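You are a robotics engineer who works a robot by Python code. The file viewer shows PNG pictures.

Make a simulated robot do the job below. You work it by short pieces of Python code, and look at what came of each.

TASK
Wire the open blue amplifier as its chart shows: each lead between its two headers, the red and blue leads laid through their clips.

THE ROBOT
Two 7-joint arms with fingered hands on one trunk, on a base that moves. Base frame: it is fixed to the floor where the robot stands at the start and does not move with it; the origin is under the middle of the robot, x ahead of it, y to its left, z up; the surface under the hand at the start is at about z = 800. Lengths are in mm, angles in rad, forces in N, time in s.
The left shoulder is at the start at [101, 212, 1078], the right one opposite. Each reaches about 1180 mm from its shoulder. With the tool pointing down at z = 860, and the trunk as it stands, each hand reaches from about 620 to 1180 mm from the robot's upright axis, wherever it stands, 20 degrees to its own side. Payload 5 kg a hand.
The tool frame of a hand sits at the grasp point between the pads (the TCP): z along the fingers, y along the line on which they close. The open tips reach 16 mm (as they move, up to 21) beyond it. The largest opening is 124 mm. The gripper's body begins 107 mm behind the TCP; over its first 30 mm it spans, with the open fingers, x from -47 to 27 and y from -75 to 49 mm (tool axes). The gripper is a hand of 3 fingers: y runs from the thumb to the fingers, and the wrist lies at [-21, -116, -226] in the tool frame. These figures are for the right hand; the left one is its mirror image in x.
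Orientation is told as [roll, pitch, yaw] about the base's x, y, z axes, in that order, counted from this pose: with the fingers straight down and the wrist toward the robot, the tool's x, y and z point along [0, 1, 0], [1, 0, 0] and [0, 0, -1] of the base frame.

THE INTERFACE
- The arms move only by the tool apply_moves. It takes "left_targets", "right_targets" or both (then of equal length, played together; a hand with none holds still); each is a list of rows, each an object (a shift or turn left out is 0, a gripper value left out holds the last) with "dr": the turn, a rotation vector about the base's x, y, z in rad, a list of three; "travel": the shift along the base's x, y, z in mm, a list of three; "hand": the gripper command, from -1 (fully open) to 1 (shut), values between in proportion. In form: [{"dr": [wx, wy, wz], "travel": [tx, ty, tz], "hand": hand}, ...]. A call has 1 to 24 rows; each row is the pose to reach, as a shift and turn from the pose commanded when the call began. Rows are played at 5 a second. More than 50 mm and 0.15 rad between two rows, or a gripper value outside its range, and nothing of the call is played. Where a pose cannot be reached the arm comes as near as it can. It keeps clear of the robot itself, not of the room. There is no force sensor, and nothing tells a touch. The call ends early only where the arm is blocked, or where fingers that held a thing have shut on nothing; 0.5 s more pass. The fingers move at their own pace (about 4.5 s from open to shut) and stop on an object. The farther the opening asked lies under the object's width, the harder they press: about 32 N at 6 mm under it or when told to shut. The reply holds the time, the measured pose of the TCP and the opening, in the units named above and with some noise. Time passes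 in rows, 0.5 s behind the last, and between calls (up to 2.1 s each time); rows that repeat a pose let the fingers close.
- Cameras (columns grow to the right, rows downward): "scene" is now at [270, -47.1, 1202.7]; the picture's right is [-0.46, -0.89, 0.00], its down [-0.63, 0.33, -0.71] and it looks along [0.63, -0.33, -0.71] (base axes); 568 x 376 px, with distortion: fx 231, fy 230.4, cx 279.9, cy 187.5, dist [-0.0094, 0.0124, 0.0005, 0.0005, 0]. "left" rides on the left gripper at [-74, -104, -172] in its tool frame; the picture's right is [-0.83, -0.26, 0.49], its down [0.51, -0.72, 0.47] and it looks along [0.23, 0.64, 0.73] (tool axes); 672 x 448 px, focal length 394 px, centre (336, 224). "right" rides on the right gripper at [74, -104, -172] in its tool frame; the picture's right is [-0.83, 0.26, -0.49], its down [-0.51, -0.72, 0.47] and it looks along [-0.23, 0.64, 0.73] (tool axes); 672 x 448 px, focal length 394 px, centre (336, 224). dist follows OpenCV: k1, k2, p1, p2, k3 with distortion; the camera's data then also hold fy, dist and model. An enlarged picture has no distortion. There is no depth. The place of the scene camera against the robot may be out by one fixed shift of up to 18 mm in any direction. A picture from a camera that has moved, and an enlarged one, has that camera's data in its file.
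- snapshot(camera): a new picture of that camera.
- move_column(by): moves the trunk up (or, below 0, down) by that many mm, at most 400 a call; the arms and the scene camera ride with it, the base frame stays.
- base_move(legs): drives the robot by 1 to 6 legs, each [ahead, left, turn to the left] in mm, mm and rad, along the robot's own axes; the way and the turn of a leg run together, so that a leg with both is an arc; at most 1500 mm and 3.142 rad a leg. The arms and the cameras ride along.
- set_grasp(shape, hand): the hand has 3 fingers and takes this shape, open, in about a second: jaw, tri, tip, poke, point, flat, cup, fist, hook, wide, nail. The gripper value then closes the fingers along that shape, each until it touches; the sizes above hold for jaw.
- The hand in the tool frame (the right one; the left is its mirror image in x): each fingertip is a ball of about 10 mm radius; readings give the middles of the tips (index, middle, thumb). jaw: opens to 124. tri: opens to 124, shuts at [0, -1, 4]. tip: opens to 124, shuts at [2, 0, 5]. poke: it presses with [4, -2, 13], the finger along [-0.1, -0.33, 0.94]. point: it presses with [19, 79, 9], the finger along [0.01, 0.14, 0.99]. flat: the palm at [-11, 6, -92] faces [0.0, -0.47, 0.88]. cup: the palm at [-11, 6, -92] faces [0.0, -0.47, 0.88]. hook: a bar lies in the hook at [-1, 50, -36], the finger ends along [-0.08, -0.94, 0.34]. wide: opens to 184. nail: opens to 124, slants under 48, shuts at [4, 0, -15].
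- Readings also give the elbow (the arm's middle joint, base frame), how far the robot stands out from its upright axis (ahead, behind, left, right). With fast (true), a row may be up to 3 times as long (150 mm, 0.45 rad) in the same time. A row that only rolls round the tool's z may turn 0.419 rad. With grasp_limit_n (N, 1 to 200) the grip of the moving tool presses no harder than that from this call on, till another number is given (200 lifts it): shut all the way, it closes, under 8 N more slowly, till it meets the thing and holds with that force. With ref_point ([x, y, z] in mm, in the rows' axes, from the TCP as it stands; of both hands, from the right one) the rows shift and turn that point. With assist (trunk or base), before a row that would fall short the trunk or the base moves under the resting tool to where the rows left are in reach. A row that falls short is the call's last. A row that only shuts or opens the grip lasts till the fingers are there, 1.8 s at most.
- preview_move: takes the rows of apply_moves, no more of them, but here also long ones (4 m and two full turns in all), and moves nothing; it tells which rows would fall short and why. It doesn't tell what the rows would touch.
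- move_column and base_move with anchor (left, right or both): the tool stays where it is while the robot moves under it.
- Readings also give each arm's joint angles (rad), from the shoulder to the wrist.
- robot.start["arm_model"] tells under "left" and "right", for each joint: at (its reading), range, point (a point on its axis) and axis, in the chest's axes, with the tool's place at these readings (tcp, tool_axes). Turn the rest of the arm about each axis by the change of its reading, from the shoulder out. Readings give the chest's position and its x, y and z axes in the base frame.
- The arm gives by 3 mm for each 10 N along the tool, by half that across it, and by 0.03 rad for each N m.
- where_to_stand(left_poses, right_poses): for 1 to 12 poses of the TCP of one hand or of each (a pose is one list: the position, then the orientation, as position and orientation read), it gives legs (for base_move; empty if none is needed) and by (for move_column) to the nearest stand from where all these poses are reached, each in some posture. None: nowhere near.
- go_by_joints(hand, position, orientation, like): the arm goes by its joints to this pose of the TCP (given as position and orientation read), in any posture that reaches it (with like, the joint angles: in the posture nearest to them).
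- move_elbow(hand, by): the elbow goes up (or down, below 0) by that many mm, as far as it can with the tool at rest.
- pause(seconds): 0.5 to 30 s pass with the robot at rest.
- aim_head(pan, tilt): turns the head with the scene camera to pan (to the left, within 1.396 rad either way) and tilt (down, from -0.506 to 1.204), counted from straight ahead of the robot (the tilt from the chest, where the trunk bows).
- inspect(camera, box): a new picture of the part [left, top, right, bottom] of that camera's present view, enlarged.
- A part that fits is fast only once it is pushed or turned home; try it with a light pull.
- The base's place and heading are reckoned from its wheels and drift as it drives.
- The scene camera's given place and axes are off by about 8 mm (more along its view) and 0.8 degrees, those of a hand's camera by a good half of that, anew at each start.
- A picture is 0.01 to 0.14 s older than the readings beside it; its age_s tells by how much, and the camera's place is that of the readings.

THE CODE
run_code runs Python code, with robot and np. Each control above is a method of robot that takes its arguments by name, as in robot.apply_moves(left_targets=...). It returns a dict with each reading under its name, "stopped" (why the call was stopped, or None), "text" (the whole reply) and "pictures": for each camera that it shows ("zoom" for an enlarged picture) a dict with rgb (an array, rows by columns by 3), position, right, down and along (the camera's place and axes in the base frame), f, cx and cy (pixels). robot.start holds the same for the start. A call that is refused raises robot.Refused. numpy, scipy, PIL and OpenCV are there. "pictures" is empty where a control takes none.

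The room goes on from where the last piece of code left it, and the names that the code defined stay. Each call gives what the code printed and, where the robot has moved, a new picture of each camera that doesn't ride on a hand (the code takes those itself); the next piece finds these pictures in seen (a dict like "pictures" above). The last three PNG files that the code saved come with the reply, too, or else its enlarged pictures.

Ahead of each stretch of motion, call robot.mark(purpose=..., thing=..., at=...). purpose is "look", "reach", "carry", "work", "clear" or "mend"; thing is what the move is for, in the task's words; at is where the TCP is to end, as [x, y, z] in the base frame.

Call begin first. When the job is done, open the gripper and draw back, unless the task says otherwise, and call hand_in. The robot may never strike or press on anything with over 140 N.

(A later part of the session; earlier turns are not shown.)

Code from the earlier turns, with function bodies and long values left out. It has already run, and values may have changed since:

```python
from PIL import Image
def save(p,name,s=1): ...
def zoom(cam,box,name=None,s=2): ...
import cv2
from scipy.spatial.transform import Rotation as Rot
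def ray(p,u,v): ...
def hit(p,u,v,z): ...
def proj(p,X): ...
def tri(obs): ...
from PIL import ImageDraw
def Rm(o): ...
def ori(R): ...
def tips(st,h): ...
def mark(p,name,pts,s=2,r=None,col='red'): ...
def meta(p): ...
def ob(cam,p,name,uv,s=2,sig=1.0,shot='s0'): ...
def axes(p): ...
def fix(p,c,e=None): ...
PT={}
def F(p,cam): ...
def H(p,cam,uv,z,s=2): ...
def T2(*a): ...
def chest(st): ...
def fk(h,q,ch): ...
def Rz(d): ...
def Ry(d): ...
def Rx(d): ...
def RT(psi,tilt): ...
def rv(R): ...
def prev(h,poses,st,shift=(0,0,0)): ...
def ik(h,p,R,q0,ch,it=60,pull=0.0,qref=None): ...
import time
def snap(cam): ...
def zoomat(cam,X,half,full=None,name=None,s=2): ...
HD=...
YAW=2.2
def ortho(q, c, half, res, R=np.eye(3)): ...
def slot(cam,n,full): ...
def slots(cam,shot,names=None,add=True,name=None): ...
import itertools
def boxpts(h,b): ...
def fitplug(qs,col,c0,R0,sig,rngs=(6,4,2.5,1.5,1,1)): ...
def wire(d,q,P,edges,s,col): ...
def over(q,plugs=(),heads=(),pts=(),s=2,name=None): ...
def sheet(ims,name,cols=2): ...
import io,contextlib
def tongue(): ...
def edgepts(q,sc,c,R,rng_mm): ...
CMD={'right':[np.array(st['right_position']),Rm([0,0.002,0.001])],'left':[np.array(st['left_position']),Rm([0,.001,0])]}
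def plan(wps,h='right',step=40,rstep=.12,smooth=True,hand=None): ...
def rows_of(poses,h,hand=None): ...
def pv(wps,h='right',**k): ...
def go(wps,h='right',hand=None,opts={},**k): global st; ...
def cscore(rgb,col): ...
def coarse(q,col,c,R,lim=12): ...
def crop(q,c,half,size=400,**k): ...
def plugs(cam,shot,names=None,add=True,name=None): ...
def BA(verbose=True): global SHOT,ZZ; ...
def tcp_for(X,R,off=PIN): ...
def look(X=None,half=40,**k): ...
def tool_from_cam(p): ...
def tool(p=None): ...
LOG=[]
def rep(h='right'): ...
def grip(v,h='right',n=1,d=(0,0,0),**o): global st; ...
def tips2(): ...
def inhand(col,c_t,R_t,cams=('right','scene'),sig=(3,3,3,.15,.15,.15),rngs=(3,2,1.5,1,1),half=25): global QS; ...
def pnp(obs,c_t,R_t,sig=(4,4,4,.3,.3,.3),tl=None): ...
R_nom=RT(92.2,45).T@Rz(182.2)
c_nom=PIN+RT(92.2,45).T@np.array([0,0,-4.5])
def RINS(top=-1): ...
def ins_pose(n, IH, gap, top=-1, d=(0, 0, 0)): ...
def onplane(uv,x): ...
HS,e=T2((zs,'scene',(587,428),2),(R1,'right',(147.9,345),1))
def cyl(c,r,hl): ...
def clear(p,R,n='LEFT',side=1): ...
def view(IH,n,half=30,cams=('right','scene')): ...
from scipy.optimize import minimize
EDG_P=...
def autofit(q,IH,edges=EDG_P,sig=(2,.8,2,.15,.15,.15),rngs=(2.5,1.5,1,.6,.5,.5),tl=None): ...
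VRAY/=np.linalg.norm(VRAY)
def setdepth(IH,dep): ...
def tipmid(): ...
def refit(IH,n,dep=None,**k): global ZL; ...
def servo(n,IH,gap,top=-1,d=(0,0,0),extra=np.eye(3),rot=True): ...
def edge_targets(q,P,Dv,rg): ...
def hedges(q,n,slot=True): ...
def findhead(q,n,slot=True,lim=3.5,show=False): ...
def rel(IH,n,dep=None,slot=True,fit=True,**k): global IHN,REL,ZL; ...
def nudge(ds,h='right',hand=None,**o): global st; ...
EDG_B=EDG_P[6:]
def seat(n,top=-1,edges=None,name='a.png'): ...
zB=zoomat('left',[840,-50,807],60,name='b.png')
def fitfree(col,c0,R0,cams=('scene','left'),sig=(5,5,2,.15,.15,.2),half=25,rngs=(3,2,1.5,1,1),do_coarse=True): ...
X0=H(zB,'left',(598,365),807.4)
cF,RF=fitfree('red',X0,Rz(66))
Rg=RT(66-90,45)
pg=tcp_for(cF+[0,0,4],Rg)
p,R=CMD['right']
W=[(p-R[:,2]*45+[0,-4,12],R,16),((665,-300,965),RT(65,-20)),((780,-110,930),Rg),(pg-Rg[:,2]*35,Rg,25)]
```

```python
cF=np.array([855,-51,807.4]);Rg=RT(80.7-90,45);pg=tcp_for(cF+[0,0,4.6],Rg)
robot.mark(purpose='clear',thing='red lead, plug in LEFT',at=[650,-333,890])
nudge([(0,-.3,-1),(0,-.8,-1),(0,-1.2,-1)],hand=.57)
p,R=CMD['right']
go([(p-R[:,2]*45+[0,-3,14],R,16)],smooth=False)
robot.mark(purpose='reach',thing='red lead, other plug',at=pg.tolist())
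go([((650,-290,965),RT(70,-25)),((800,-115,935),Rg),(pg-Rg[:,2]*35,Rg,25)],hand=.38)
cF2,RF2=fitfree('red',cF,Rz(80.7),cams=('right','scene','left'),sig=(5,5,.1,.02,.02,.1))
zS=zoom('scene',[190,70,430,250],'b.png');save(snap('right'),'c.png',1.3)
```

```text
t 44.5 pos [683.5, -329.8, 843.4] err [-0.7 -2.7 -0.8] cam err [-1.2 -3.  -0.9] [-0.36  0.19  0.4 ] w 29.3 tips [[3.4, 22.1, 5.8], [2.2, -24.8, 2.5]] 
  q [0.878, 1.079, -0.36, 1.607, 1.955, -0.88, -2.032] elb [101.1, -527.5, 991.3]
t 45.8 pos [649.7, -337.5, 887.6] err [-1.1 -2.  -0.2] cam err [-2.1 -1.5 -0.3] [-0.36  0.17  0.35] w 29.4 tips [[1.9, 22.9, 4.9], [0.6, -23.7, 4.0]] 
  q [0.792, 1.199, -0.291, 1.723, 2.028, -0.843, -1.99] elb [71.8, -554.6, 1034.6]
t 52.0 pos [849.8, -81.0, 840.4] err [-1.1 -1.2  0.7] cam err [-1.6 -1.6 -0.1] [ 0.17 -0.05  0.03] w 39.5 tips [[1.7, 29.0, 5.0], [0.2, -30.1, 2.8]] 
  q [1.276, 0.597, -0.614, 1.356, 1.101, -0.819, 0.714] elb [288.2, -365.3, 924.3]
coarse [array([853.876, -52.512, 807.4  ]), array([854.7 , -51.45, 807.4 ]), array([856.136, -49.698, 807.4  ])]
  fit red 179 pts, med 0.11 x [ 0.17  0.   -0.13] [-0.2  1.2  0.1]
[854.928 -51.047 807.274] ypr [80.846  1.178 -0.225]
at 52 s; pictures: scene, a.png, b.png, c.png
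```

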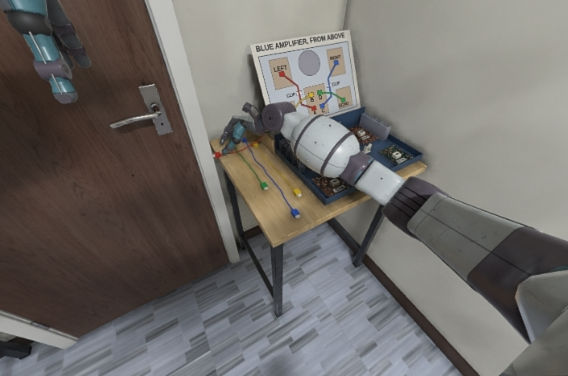

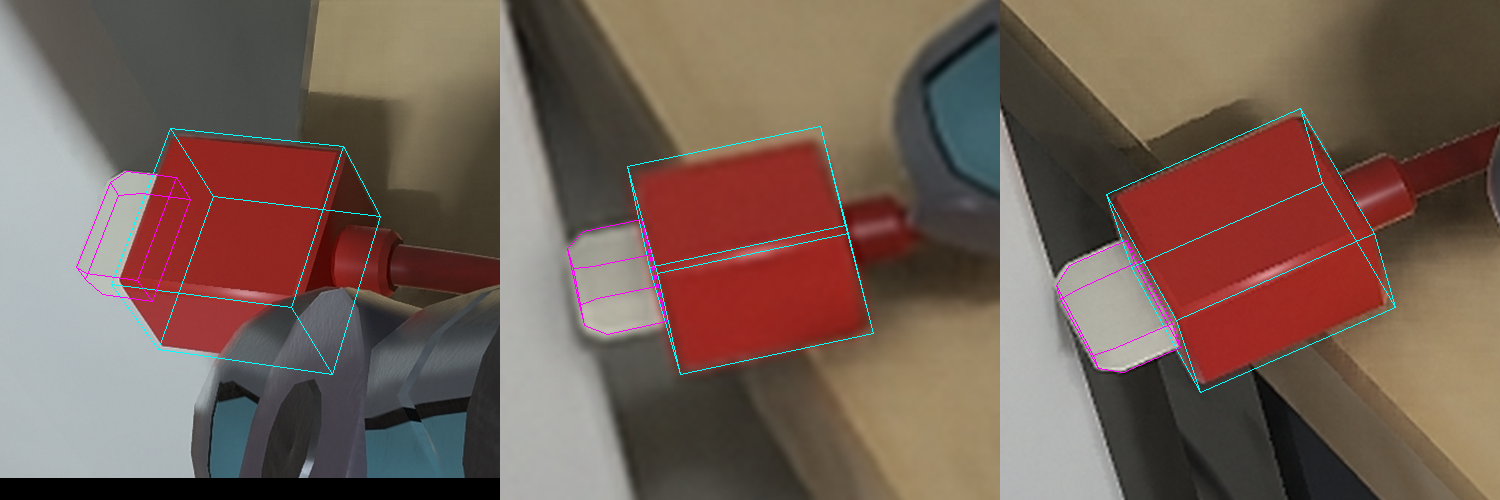

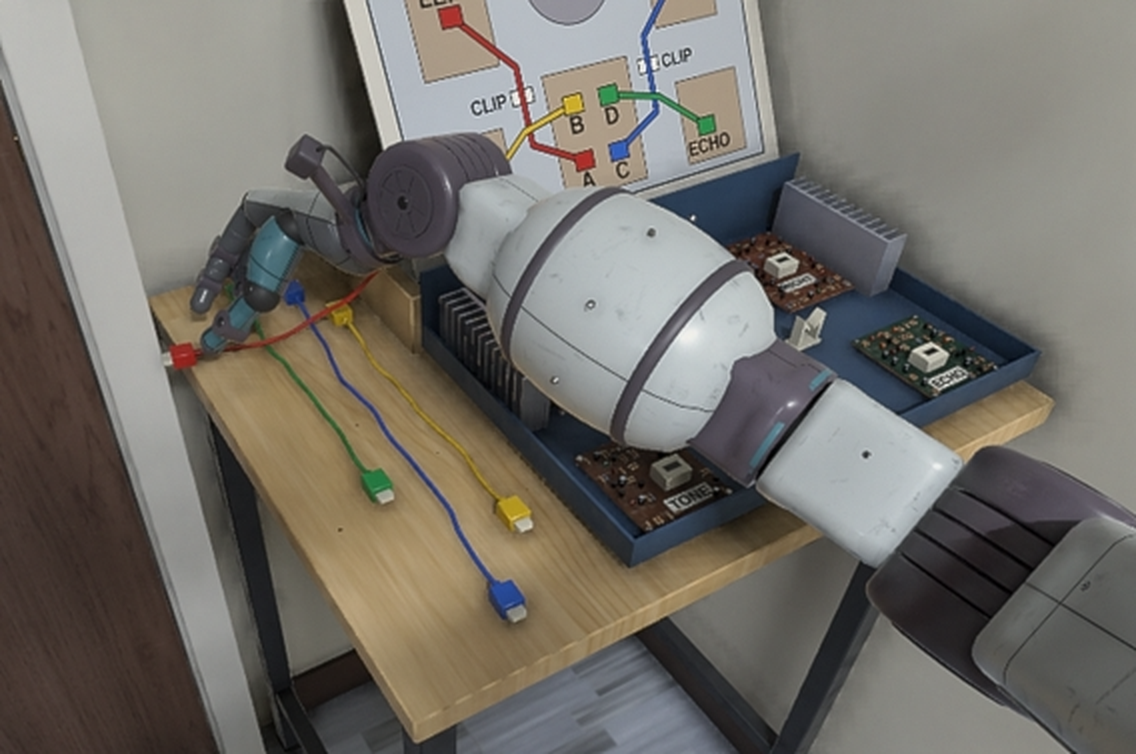

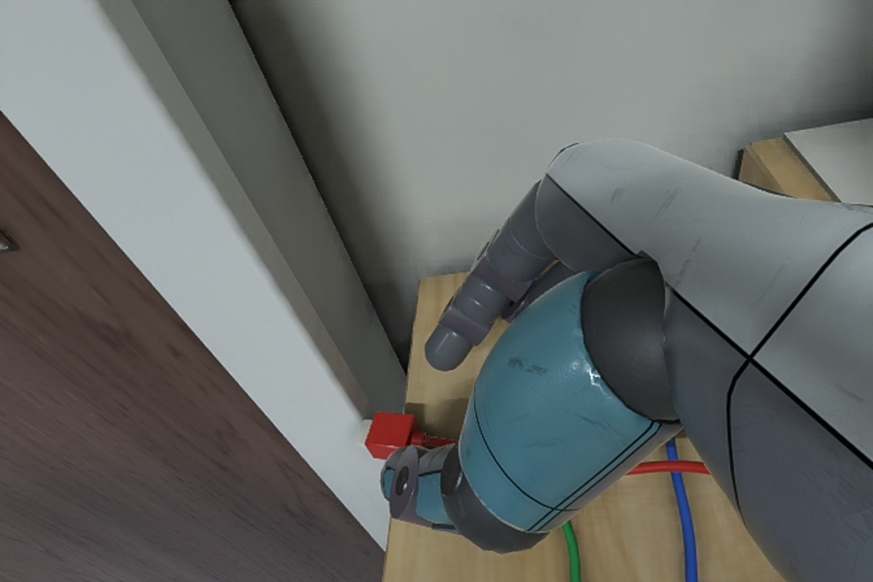

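```python
st=robot.move_elbow(hand='right',by=90);rep()
def OFF(k=2): return np.mean([(l[0]+l[2])/2-l[4] for l in LOG[-k:]],0)
print(OFF())
pg=tcp_for(np.array([854.6,-51.6,812.0])-.5*Rz(80.7)[:,0],Rg)-OFF()
go([(pg,Rg,13)],smooth=False)
zz=look(half=35,pts=tips2(),plugs=[(cF2,RF2)])
```

```text
t 53.4 pos [849.9, -81.1, 840.2] err [-1.  -1.3  0.5] cam err [-1.6 -1.7 -0.4] [ 0.15 -0.08 -0.06] w 39.5 tips [[1.7, 29.0, 5.0], [0.2, -30.1, 2.8]] 
  q [1.503, 0.756, -1.075, 1.356, 1.29, -0.578, 0.862] elb [304.5, -416.2, 1009.4]
[-1.312 -1.434  0.17 ]
t 54.4 pos [856.2, -57.9, 815.4] err [ 0.5 -2.8  0.6] cam err [-0.1 -1.7  1.4] [ 0.19 -0.09  0.09] w 39.5 tips [[1.7, 29.0, 5.0], [0.2, -30.1, 2.8]] 
  q [1.485, 0.705, -1.08, 1.319, 1.248, -0.555, 0.876] elb [313.9, -398.9, 998.0]
at 54 s; pictures: scene, a.png, b.png
```

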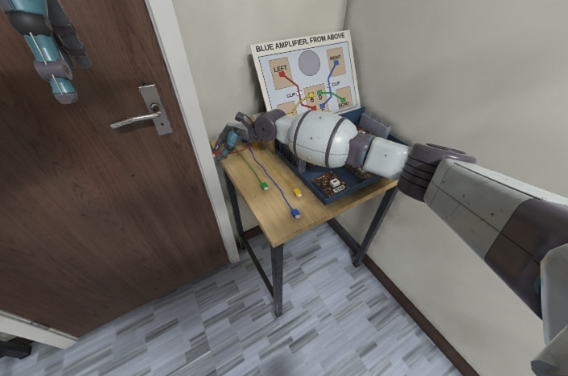

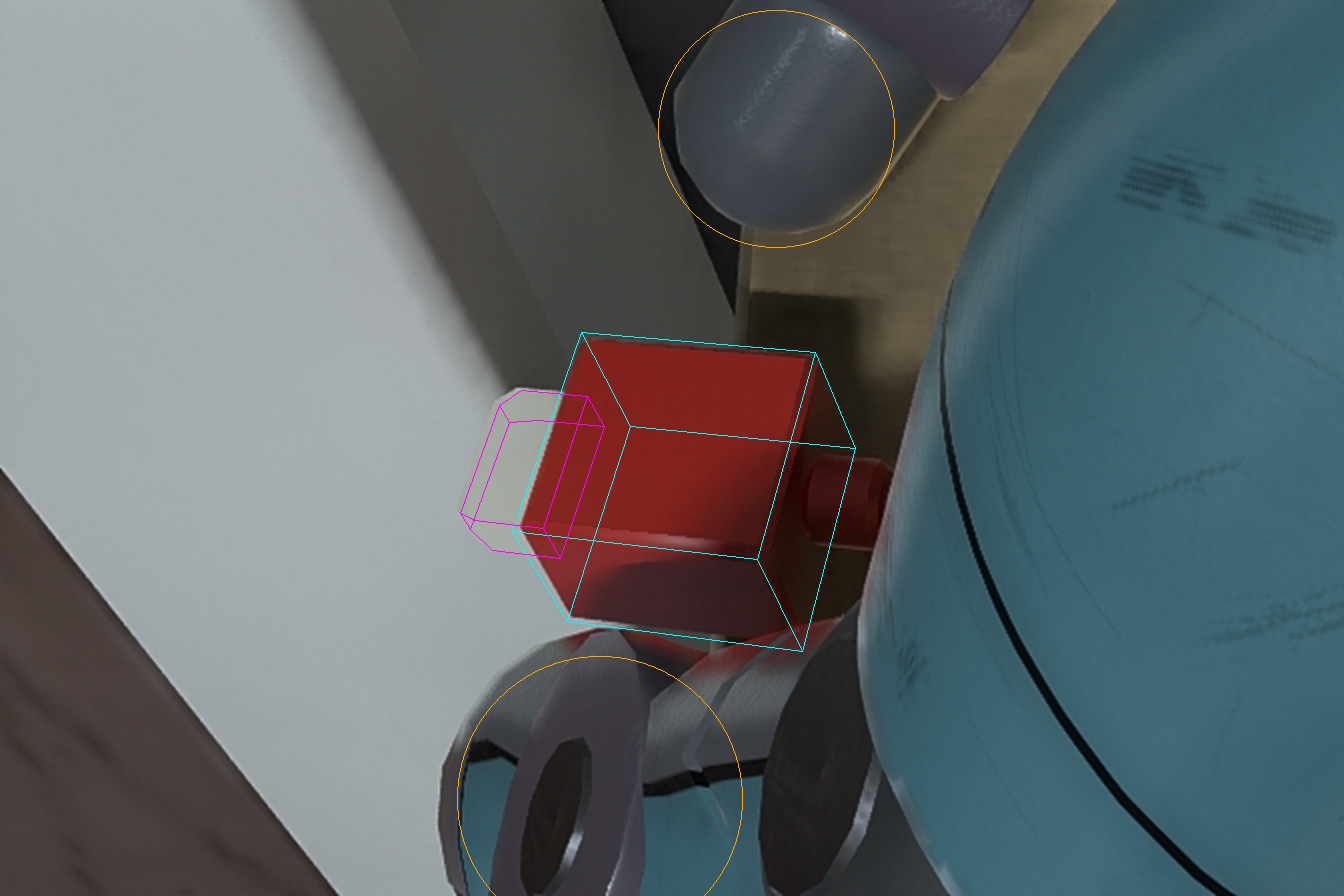

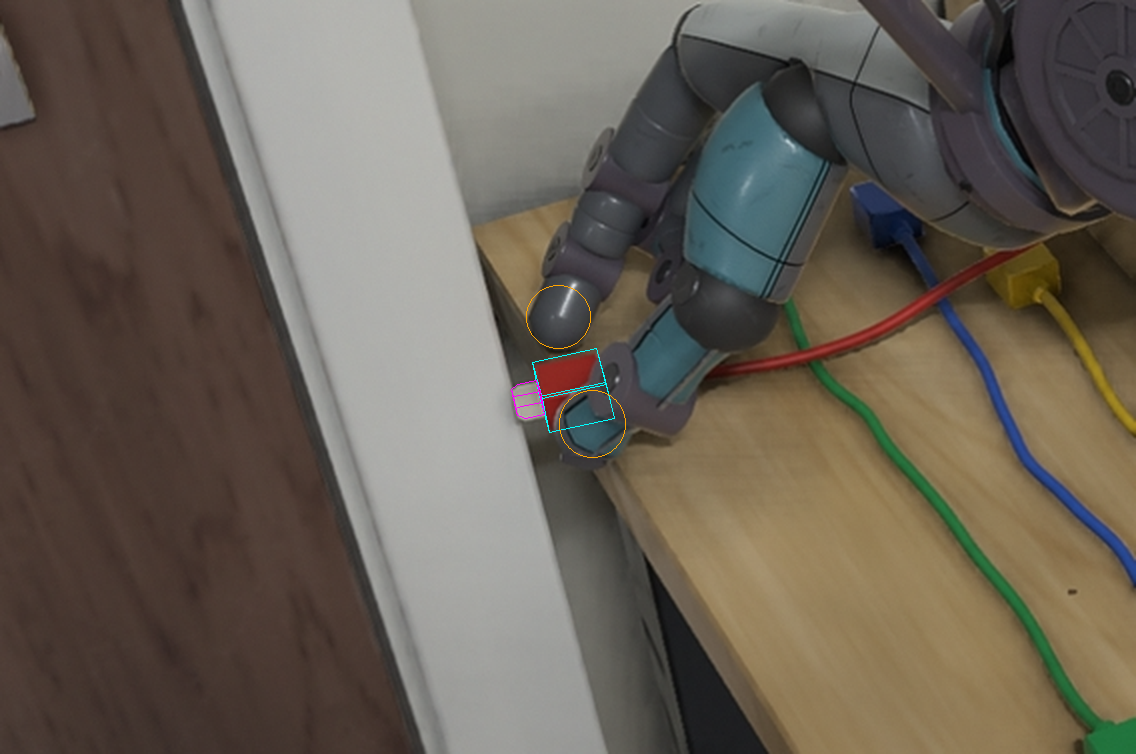

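```python
grip(1,n=6,d=(-1.2,.5,-1.0))
robot.mark(purpose='carry',thing='red lead, through its clip to header A',at=[518,-448,845])
p=CMD['right'][0]
go([(p+[-3,-3,12],None,7),(p+[-22,-8,45],None,18)],smooth=False)
def zz3(c_t=None,half=25):
    p,R=tool();c=p+R@(c_nom if c_t is None else c_t);return [zoomat(cam,c,half) for cam in ('right','scene','left')]
zz=zz3();q=F(zz[0],'right')
IHb=autofit(q,(c_nom,R_nom),sig=(2,1,2,.15,.15,.15),rngs=(3,2.5,1.5,1,.6,.5,.5));print(IHb[0]@VRAY,tipmid()@VRAY)
p,R=tool();c=p+R@IHb[0]
sheet([crop(F(z,cam),c,26,500,plugs=[(c,R@IHb[1])]) for z,cam in zip(zz,('right','scene','left'))],'a.png',3)
```

```text
t 56.1 pos [854.6, -56.4, 814.0] err [ 0.1 -1.8  0.2] cam err [-1.1 -1.8 -0.1] [ 0.08 -0.13  0.  ] w 16.7 tips [[2.3, 12.8, 5.1], [-0.3, -20.2, 3.1]] 
  q [1.484, 0.707, -1.08, 1.323, 1.241, -0.553, 0.883] elb [312.8, -399.2, 996.4]
t 57.6 pos [830.3, -65.1, 859.6] err [-2.2 -2.5  0.8] cam err [-1.3 -2.9  0.7] [-0.01 -0.07  0.06] w 12.2 tips [[2.3, 12.8, 5.1], [-2.1, -17.8, 3.1]] 
  q [1.503, 0.784, -1.072, 1.456, 1.196, -0.607, 0.988] elb [301.2, -428.6, 1017.0]
autofit med 0.06 in hand [-1.89 -1.57  5.75] rot [-6.5 -1.3  8.5] vs upright [ 72.4  66.3 -66.1]
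4.574427936501544 2.121923740968383
at 58 s; pictures: scene, a.png
```

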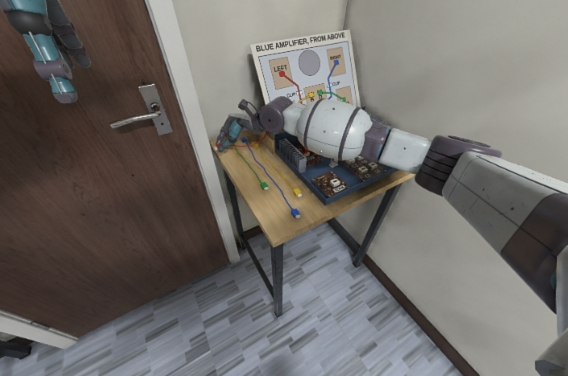

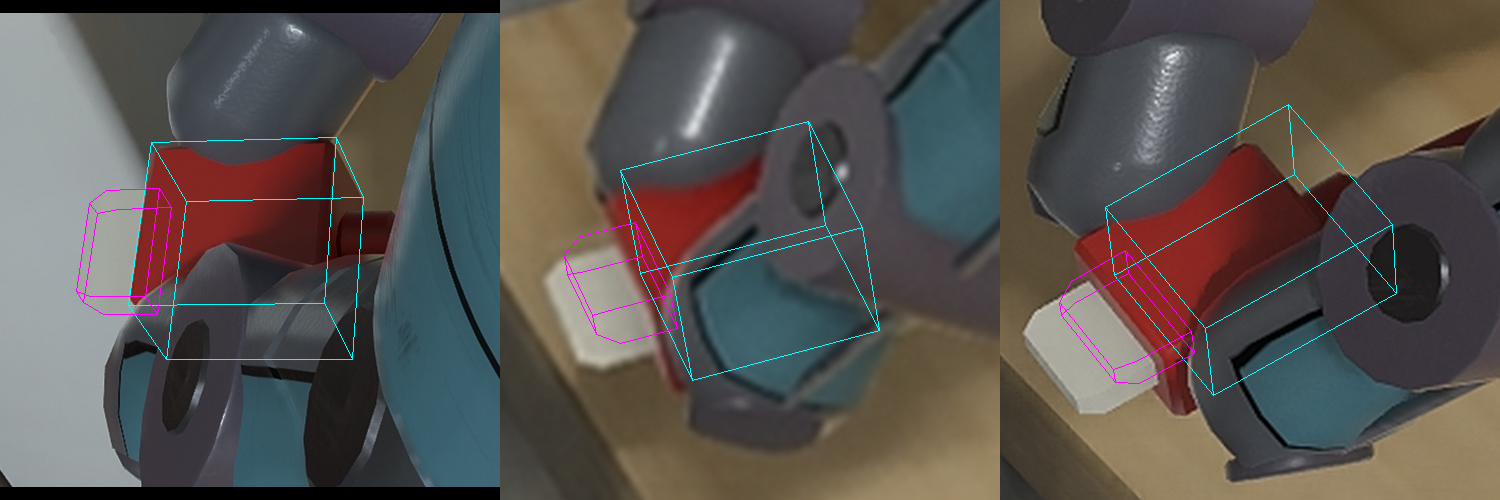

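```python
CLIP={'L':np.array([601.7,-387.6]),'R':np.array([607.7,-544.2])}
RY=Rz(YAW)
def amp(X): return np.asarray(X)@RY      # base -> amplifier-aligned axes
HSa=amp(HS);midY=(amp(PT['A'])[1]+amp(PT['C'])[1])/2;print(HSa,midY,amp(PT['A']))
BOXES=[((300,1100),(-800,100),(700,800)),((458,775),(midY-213,midY+213),(700,812)),((HSa[0],HSa[0]+130),(HSa[1],HSa[1]+27),(700,869)),((HSa[0],HSa[0]+130),(2*midY-HSa[1]-27,2*midY-HSa[1]),(700,869)),
       ((455,463),(midY-213,midY+213),(700,835)),((458,775),(midY+207,midY+215),(700,835)),((458,775),(midY-215,midY-207),(700,835)),((770,970),(midY-230,midY+230),(700,880))]
for n in HD: a=amp(PT[n]);BOXES.append(((a[0]-9,a[0]+9),(a[1]-12,a[1]+12),(700,830.5)))
def contact(P,extra=()):
    A=amp(P);E=0;G=np.zeros_like(P)
    for b in BOXES+list(extra):
        b=np.array(b,float);c=b.mean(1);h=(b[:,1]-b[:,0])/2;d=np.abs(A-c)-h;o=np.maximum(d,0);no=np.linalg.norm(o,axis=1);sd=no+np.minimum(d.max(1),0);m=sd<2
        if m.any():
            g=np.where(no[m,None]>0,o[m]/(no[m,None]+1e-9),np.eye(3)[d[m].argmax(1)])*np.sign(A[m]-c);E+=.5*((2-sd[m])**2).sum();G[m]-=((2-sd[m])[:,None]*g)@RY.T
    r=P[:,:2]-PT['bolt'][:2];rn=np.linalg.norm(r,axis=1);d=np.stack([rn-34,P[:,2]-848],1);o=np.maximum(d,0);no=np.linalg.norm(o,axis=1)+1e-9;m=no<19
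    if m.any(): E+=.5*((19-no[m])**2).sum();G[m]-=((19-no[m])/no[m])[:,None]*np.c_[o[m,:1]*r[m]/rn[m,None],o[m,1]]
    return E,G
class Rod:
    def __init__(s,L,Lg=60,N=14,gj=.8,mp=60): s.N=N;s.l=L/N;s.th=np.zeros((N-1,3));s.Lg=Lg;s.K=np.array([gj,1,1]);s.mp=mp;s.extra=[]
    def fk(s,th):
        Rs=[s.R0];D=Rot.from_rotvec(th).as_matrix()
        for d in D: Rs.append(Rs[-1]@d)
        Rs=np.array(Rs);return np.vstack([s.p0,s.p0+np.cumsum(Rs[:,:,0]*s.l,0)]),Rs
    def solve(s,a,b=None,pins=(),it=400):
        s.R0=a[1]@Rz(180);s.p0=a[0]+10*s.R0[:,0];w=1/s.Lg**3;ts=np.array([.125,.375,.625,.875])
        def f(x):
            th=x.reshape(-1,3);X,Rs=s.fk(th);P=(X[:-1,None]+ts[None,:,None]*(X[1:]-X[:-1])[:,None]).reshape(-1,3)
            Ec,G=contact(P,s.extra);kc=4e-4;E=kc*Ec+w*s.l/4*(P[:,2]-800).sum()+.5*(th**2*s.K).sum()/s.l;G*=kc;G[:,2]+=w*s.l/4
            for i,Y in pins: E+=.5e-3*((P[i]-Y)**2).sum();G[i]+=1e-3*(P[i]-Y)
            Me=np.zeros(3)
            if b is not None:
                d=X[-1]-(b[0]-10*b[1][:,0]);e=rv(Rs[-1]@b[1].T);E+=.5*5e-4*d@d+.5*.5*e@e;Fe=5e-4*d;Me=.5*e
            else: E+=w*s.mp*(X[-1,2]-800);Fe=np.array([0,0,w*s.mp])
            Fs=G.reshape(s.N,4,3).sum(1);Ms=np.cross(P,G).reshape(s.N,4,3).sum(1);Fs[-1]+=Fe;Ms[-1]+=np.cross(X[-1],Fe)+Me
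            Fc=np.cumsum(Fs[::-1],0)[::-1][1:];Mc=np.cumsum(Ms[::-1],0)[::-1][1:];T=np.einsum('nij,ni->nj',Rs[1:],Mc-np.cross(X[1:-1],Fc))
            an=np.linalg.norm(th,axis=1)[:,None]+1e-6;g=T+(1-np.cos(an))/an**2*np.cross(th,T)+(an-np.sin(an))/an**3*np.cross(th,np.cross(th,T))
            return 100*E,100*(g+th*s.K/s.l).ravel()
        r=minimize(f,s.th.ravel(),jac=True,method='BFGS',options=dict(maxiter=it,gtol=1e-3));s.th=r.x.reshape(-1,3);s.X,s.Rs=s.fk(s.th);s.a=a;s.b=b;return s.X
    def to(s,a,b,n=6,pins=()):
        a0,b0=s.a,s.b
        ip=lambda u,v,t:None if v is None else (u[0]+t*(np.asarray(v[0])-u[0]),Rot.from_rotvec(t*rv(v[1]@u[1].T)).as_matrix()@u[1])
        for t in np.arange(1,n+1)/n: s.solve(ip(a0,a,t),ip(b0,b,t),pins)
        return s.X
def dense(X,k=8): return np.vstack([X[i]+np.linspace(0,1,k,endpoint=False)[:,None]*(X[i+1]-X[i]) for i in range(len(X)-1)]+[X[-1:]])
pts=np.array([(556,268),(540,240),(515,224),(480,220),(440,230),(400,252),(370,283),(340,310),(300,330),(260,345),(200,352)])/2
t0=time.time();RODS={}
for Lg in (45,60,80,110):
    r_=Rod(402,Lg);r_.solve((PT['redN'],Rz(182.2)),(PT['redF']+[5,0,0],Rz(2.2)))
    r_.to((np.array([551,-152,986.]),RINS()),(np.array([842,-90,808.]),Rz(30)));X1=r_.X.copy()
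    r_.to((np.array([687.5,-329.7,872]),RINS()),(np.array([855,-51,807.4]),Rz(80.7)))
    uv=proj(F(zS,'scene'),dense(r_.X));print(Lg,np.linalg.norm(uv[None]-pts[:,None],axis=2).min(1).round(1),'apex',X1[:,2].max().round(),r_.X[:,2].max().round(),time.time()-t0);RODS[Lg]=r_
```

```text
[ 607.131 -306.533  869.085] -489.9177365079841 [ 506.648 -467.901  830.703]
45 [ 1.5  9.5 18.  29.7 40.2 45.3 32.5 18.8  8.6  1.5  0.9] apex 1025.0 911.0 1.3342444896697998
60 [ 1.5  6.3 12.9 18.5 25.  30.6 30.8 18.8  8.   0.9  0.9] apex 1025.0 923.0 2.6564838886260986
80 [ 1.5  2.9  8.1 12.6 18.2 23.9 22.2 15.5  7.8  0.8  1. ] apex 1025.0 927.0 3.770221471786499
110 [1.5 0.6 1.1 0.9 0.5 1.1 2.9 5.6 4.7 4.1 1.1] apex 1025.0 939.0 4.888698101043701
at 58 s; pictures: none, as the robot has not moved
```

```python
import copy
def plot(curves,name,lim=((380,900),(-700,-30))):
    s=1.6;Wd=int((lim[1][1]-lim[1][0])*s);Hh=int((lim[0][1]-lim[0][0])*s);im=Image.new('RGB',(Wd+450,Hh),'white');d=ImageDraw.Draw(im)
    t=lambda X:((lim[1][1]-X[1])*s,(lim[0][1]-X[0])*s);sd=lambda X:(Wd+(X[2]-800)*s,(lim[0][1]-X[0])*s)
    for b in BOXES[1:]:
        P=np.array([[b[0][i],b[1][j],0] for i,j in((0,0),(0,1),(1,1),(1,0),(0,0))])@RY.T;d.line([t(x) for x in P],fill='gray')
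    for c in CLIP.values():
        u,v=t(c);d.rectangle([u-20,v-8,u+20,v+8],outline='black');u,v=sd([c[0],0,841]);d.rectangle([u-45,v-8,u,v+8],outline='black')
    u,v=t(PT['bolt']);d.ellipse([u-82,v-82,u+82,v+82],outline='gray')
    for X,col in zip(curves,itertools.cycle(['red','blue','green','orange','purple','black','cyan'])):
        d.line([t(x) for x in X],fill=col,width=3);d.line([sd(x) for x in X],fill=col,width=3)
    im.save(name)
def seated(n,top=-1): return PT[n]+[0,0,10],RINS(top)
def PR(yaw,pitch): return Rz(yaw)@Ry(pitch)
out=[];out2=[];RR={}
for gj in (.3,.7,1.):
    r_=copy.deepcopy(RODS[110]);r_.K[0]=gj;a=seated('LEFT')
    for b in [((830,-62,852),PR(85,0)),((650,-130,940),PR(120,20)),((500,-300,950),PR(170,50)),((510,-440,900),RINS()),seated('A')]: r_.to(a,b)
    out.append(r_.X.copy());RR[gj]=copy.deepcopy(r_);print(gj,'twist',np.degrees(r_.th[:,0].sum()).round(),'apex',r_.X[:,2].max().round())
    P=dense(r_.X,8)[1::2];i=27;A0,B0=P[i].copy(),P[i+2].copy();A1=np.r_[CLIP['L']+[7,0],827];B1=np.r_[CLIP['L']-[7,0],827]
    for t in np.linspace(.1,1,10): r_.solve(a,r_.b,[(i,A0+t*(A1-A0)),(i+2,B0+t*(B1-B0))])
    out2.append(r_.X.copy())
plot(out+out2,'a.png')
```

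```text
0.3 twist 246.0 apex 996.0
0.7 twist 244.0 apex 997.0
1.0 twist 243.0 apex 997.0
at 58 s; pictures: a.png
```

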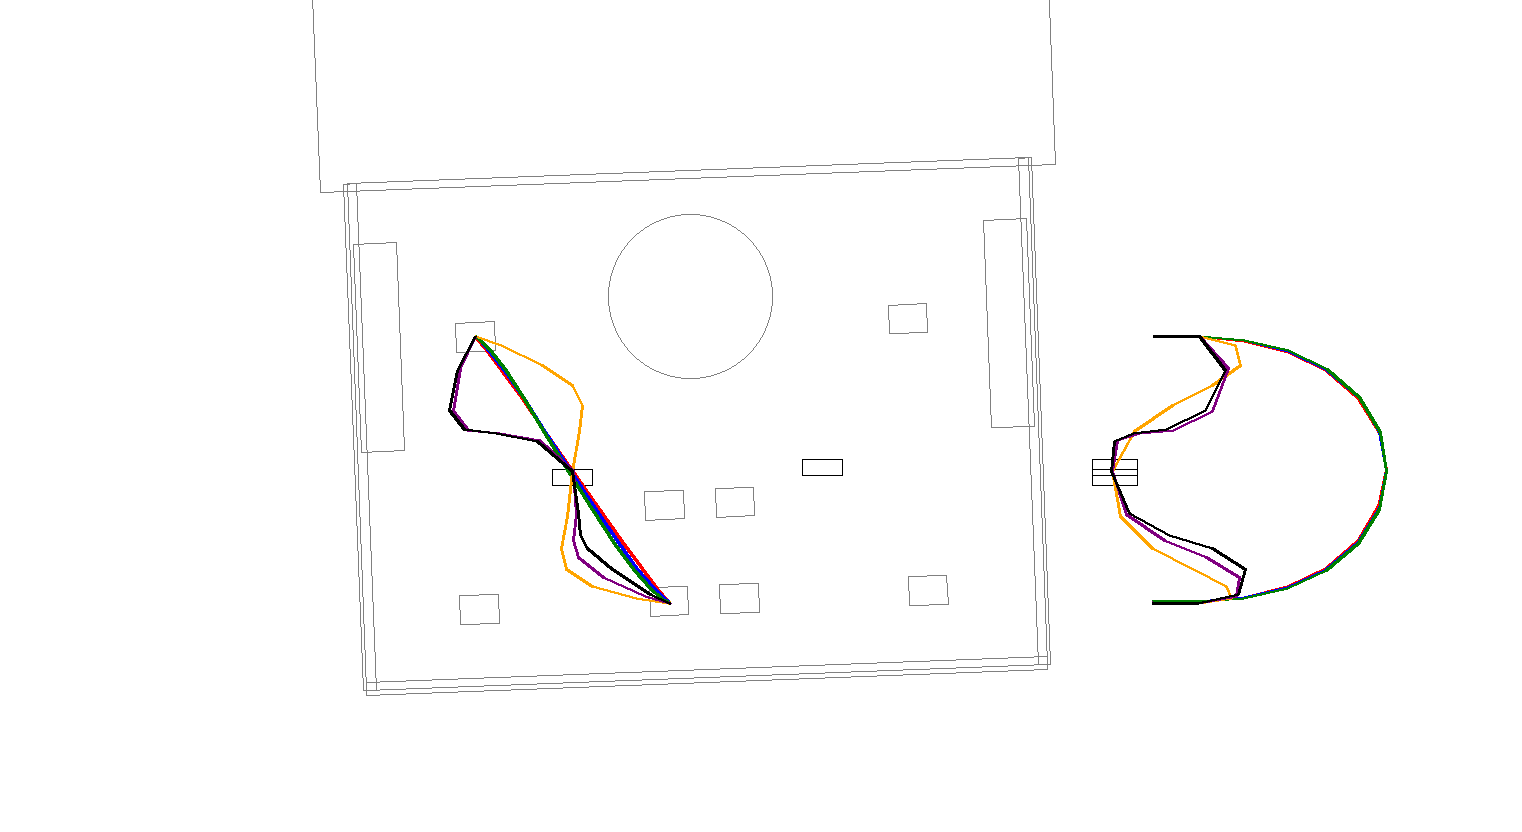

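```python
IHb=setdepth(IHb,6.6)
def hold(c,Rp,IH): R=Rp@IH[1].T;return np.asarray(c,float)-R@IH[0],R
pI,RI=ins_pose('A',IHb,20);pI=pI-OFF(3)
W=[(*hold((690,-130,930),PR(120,35),IHb),35),(*hold((540,-310,935),PR(170,80),IHb),35),(pI+[0,5,30],RI,30),(pI,RI,14)]
pv(W+[(pI-[0,0,32],RI)])
go(W)
IHb=rel(IHb,'A',6.6);zS=zoom('scene',[190,70,430,250],'b.png')
```

```text
24 every row is in reach
right fingertips at the last pose, as now bent (base frame): [[519.0, -434.0, 836.0], [473.0, -456.0, 896.0], [519.0, -465.0, 836.0]]
t 63.7 pos [517.6, -447.3, 870.8] err [-0.3 -2.1 -0.7] cam err [-0.4 -1.3 -0.5] [-0.18 -0.    0.17] w 12.2 tips [[2.3, 12.8, 5.1], [0.2, -17.9, 3.3]] 
  q [1.751, 1.707, -1.663, 1.822, 2.845, -0.604, -2.569] elb [-41.2, -591.0, 1209.3]
autofit med 0.08 in hand [-1.09 -1.39  5.76] rot [ 5.  -0.6 -2.5] vs upright [ 2.3  0.7 -4.9]
free depth 4.4 tips 1.79
tip-slot [ 0.02  0.78 18.82] cam shift [-0.3  1.3 -0.5] true-cmd [-0.1 -2.6  0. ]
at 64 s; pictures: scene, a.png, b.png
```

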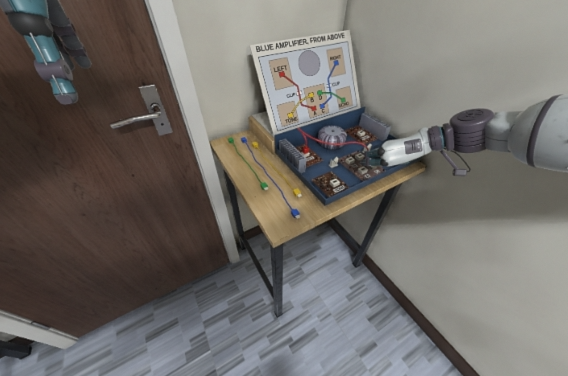

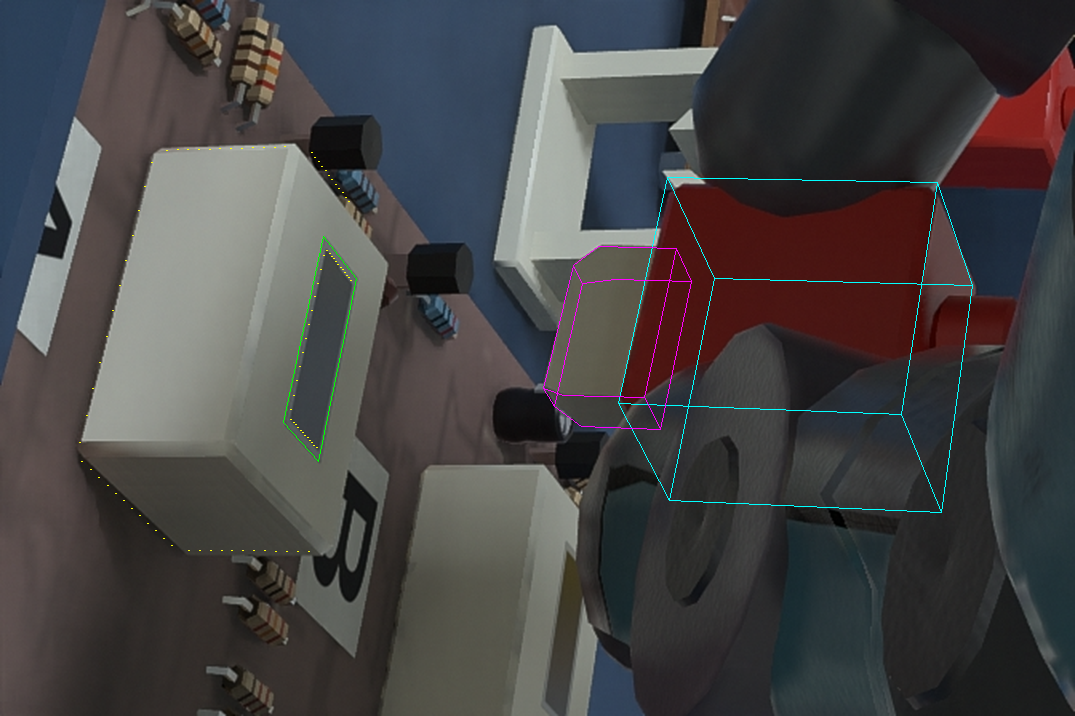

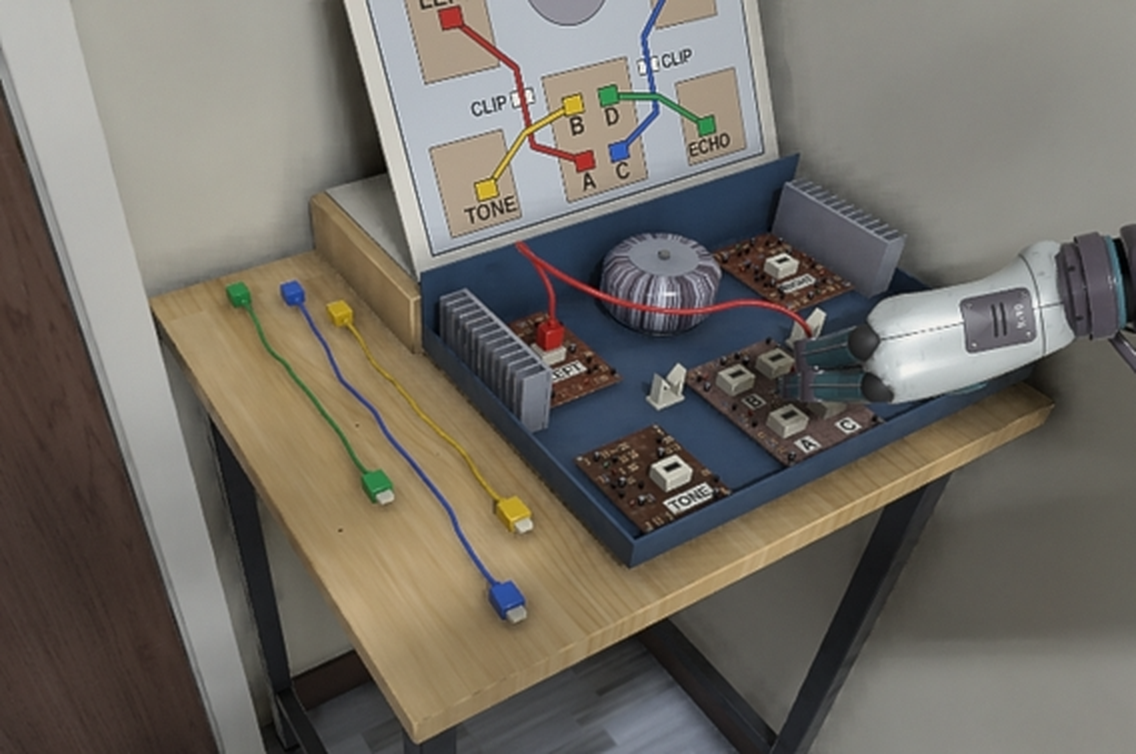

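```python
def correct(IH,gap,top=-1,extra=np.eye(3),gain=1.,d=(0,0,0)):
    p,R=tool();tip=R@(IH[0]+18*IH[1][:,0]);dR=Rot.from_rotvec(gain*rv(extra@RINS(top)@(R@IH[1]).T)).as_matrix()
    return CMD['right'][0]-REL+[0,0,gap]+np.array(d)+tip-dR@tip,dR@CMD['right'][1]
pc,Rc=correct(IHb,2.5,d=(.5,.3,0));pv([(pc,Rc),(pc-[0,0,16],Rc)],smooth=False)
go([(pc,Rc,7)],smooth=False)
IHb=rel(IHb,'A',6.1)
```

```text
2 every row is in reach
right fingertips at the last pose, as now bent (base frame): [[518.0, -434.0, 835.0], [474.0, -457.0, 896.0], [519.0, -465.0, 835.0]]
t 64.8 pos [517.5, -447.8, 855.3] err [-0.6 -2.5  0.1] cam err [ 0.7 -2.3  0.2] [-0.27 -0.1   0.31] w 12.2 tips [[2.3, 12.8, 5.1], [0.2, -17.9, 3.3]] 
  q [1.744, 1.677, -1.676, 1.777, 2.829, -0.668, -2.646] elb [-27.2, -591.1, 1205.6]
autofit med 0.07 in hand [-1.25 -1.27  5.85] rot [-0.   0.2  0.5] vs upright [-0.6 -0.3  0.2]
free depth 4.59 tips 1.79
tip-slot [ 0.4  -0.75  2.58] cam shift [0.6 0.9 0.4] true-cmd [ 0.1 -3.2 -0.2]
at 65 s; pictures: scene, a.png
```

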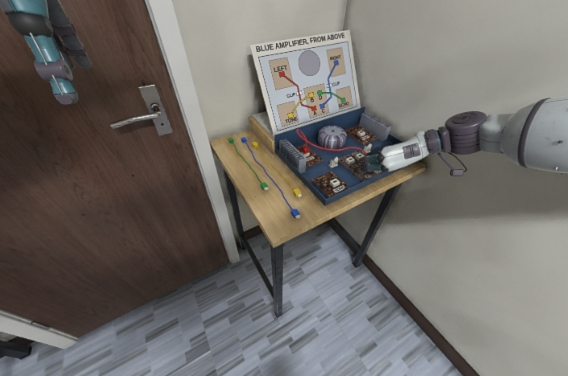

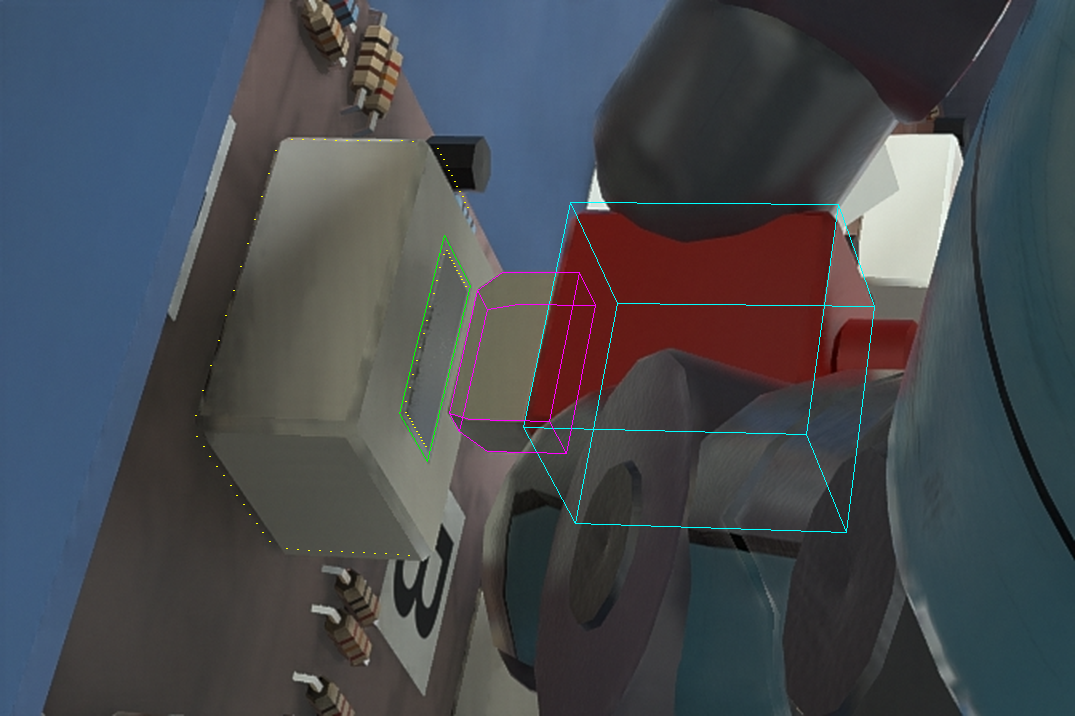

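```python
HDIM=[8.7,11.9,12.4]
robot.mark(purpose='work',thing='red lead, plug into header A',at=(CMD['right'][0]+[0,.6,-10.6]).tolist())
nudge([(-.1,.6,-1.2),(-.1,.6,-4),(-.1,.6,-6.5)])
EDG_M=EDG_P[2:3]+EDG_P[4:5]+EDG_P[6:]
IHc=rel(IHb,'A',6.1,edges=EDG_M,sig=(1,.5,1,.04,.04,.04));save(ZL,'b.png',1.3)
if REL[2]<-2:
    d=8+REL[2]
    nudge([(0,0,-3),(0,0,-d-2),(0,0,-d-5),(0,0,-d-5),(0,0,-d-1),(0,0,-d+2.8)]);seat('A',name='c.png')
```

```text
t 65.8 pos [516.8, -446.0, 849.5] err [-1.2 -1.3  0.8] cam err [-1.7 -2.3  0.1] [-0.25 -0.03  0.24] w 12.1 tips [[2.3, 12.8, 5.1], [-2.5, -18.2, 1.9]] 
  q [1.74, 1.676, -1.684, 1.777, 2.843, -0.661, -2.663] elb [-26.8, -594.7, 1203.6]
autofit med 0.09 in hand [-2.11 -0.92  5.92] rot [-1.4 -0.6  2.4] vs upright [-3.   0.2  1.5]
free depth 5.09 tips 1.61
tip-slot [-0.02 -0.24 -2.11] cam shift [-1.3  0.3 -0.6] true-cmd [-0.3 -2.6  0.8]
t 67.5 pos [517.4, -447.2, 844.7] err [-0.6 -2.5 -0.9] cam err [-0.4 -1.8 -0.3] [-0.27 -0.02  0.24] w 12.2 tips [[2.3, 12.8, 5.1], [0.4, -18.6, 2.5]] 
  q [1.733, 1.669, -1.684, 1.772, 2.848, -0.658, -2.672] elb [-24.8, -591.7, 1203.8]
seat: centre-ideal [-0.01 -0.03  0.39] tilt [0.1 0.8 0.3] true-cmd [ 1.6 -4.6  0.4] in hand [0.4 0.6 6.8]
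at 68 s; pictures: scene, a.png, b.png, c.png
```

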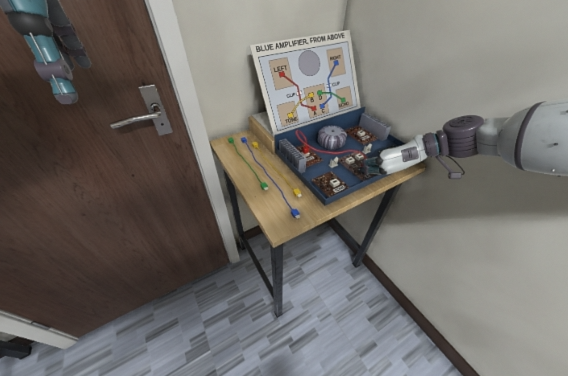

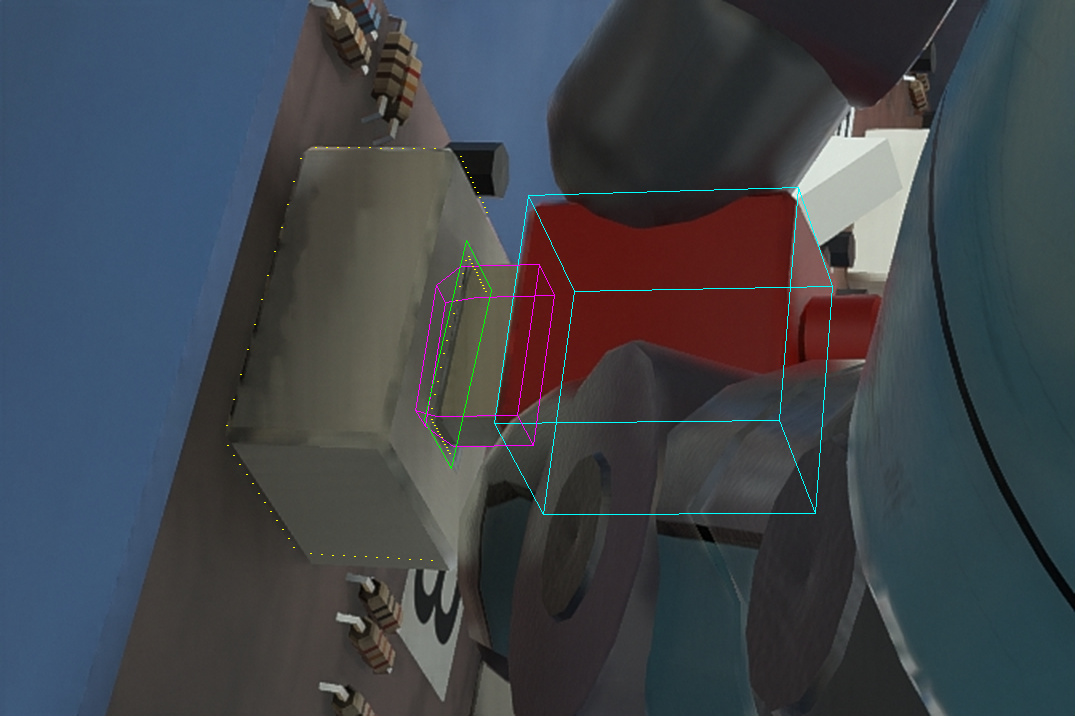

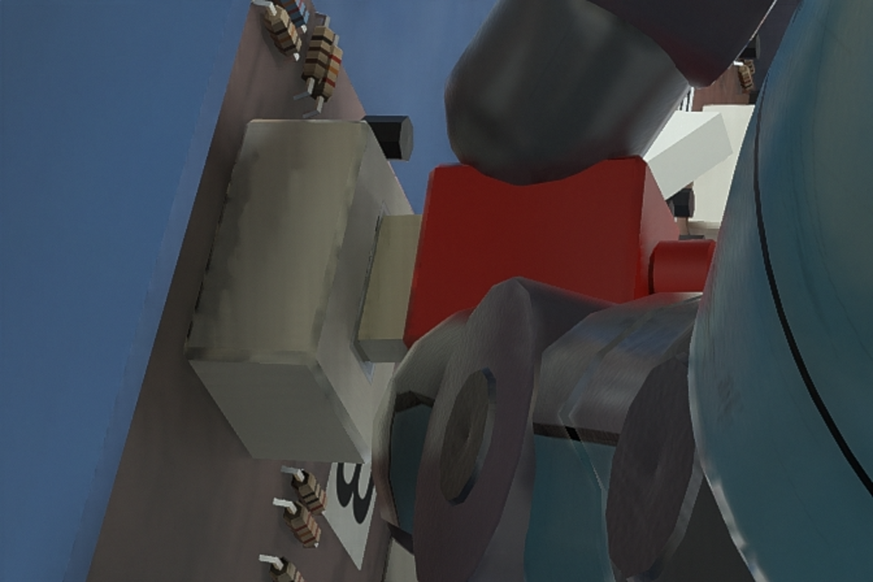

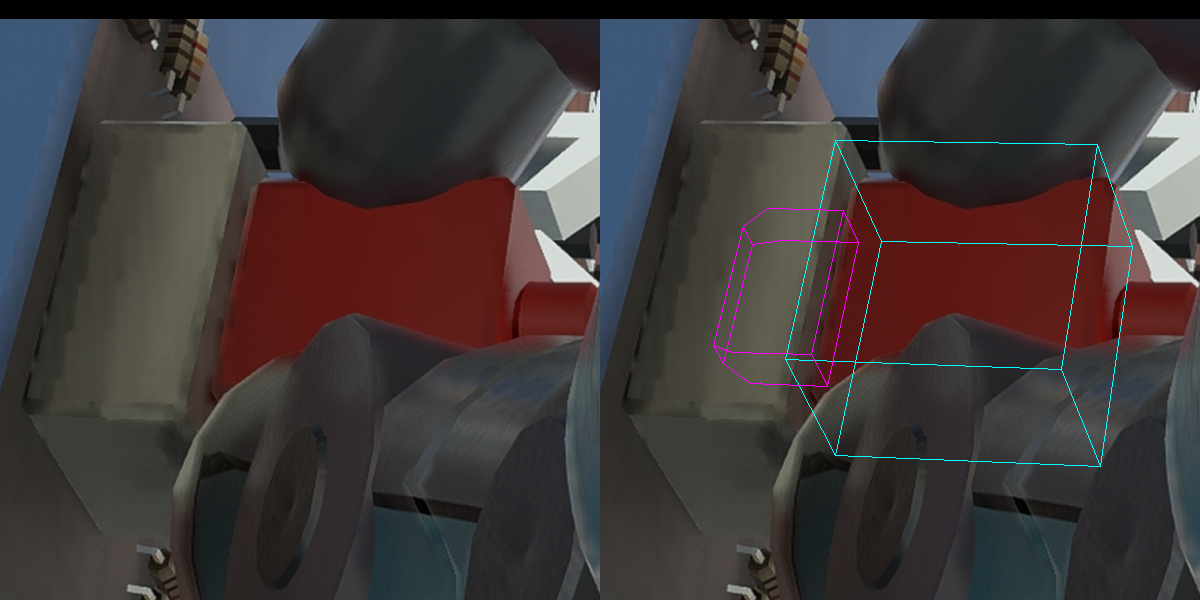

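```python
def seat(n,top=-1,edges=None,name='a.png',lim=2.):
    p,R=tool();z=zoomat('right',PT[n]+[0,0,4],24);q=F(z,'right');dp=(np.array(st['right_position'])-p)/2;q['position']=q['position']+dp;p=p+dp;X,uv=findhead(q,n,False,lim)
    Rp=RINS(top);c=X+[0,0,10]
    with contextlib.redirect_stdout(io.StringIO()):
        c,Rp=autofit(q,(c,Rp),edges=edges or EDG_B,sig=(.15,.3,3,.03,.02,.02),tl=(np.zeros(3),np.eye(3)),rngs=(2,1,.6,.5))
    print('seat: centre-ideal',(c-X-[0,0,10]).round(2),'tilt',np.degrees(rv(Rp@RINS(top).T)).round(1),'true-cmd',(p-(X-PT[n])-CMD['right'][0]).round(1),'in hand',(R.T@(c-p)).round(1))
    a=crop(q,X+[0,0,5],22,600);q['rgb']=q['rgb'].copy()
    for u,v in uv: cv2.circle(q['rgb'],(int(u),int(v)),0,(255,255,0))
    b=crop(q,X+[0,0,5],22,600,plugs=[(X+[0,0,10],RINS(top))]);sheet([a,b],name)
seat('A',lim=1.5)
```

```text
seat: centre-ideal [-0.01 -0.01  0.69] tilt [-0.1  0.2  0.1] true-cmd [ 0.  -3.  -0.6] in hand [-1.7 -0.8  6.9]
at 68 s; pictures: a.png
```

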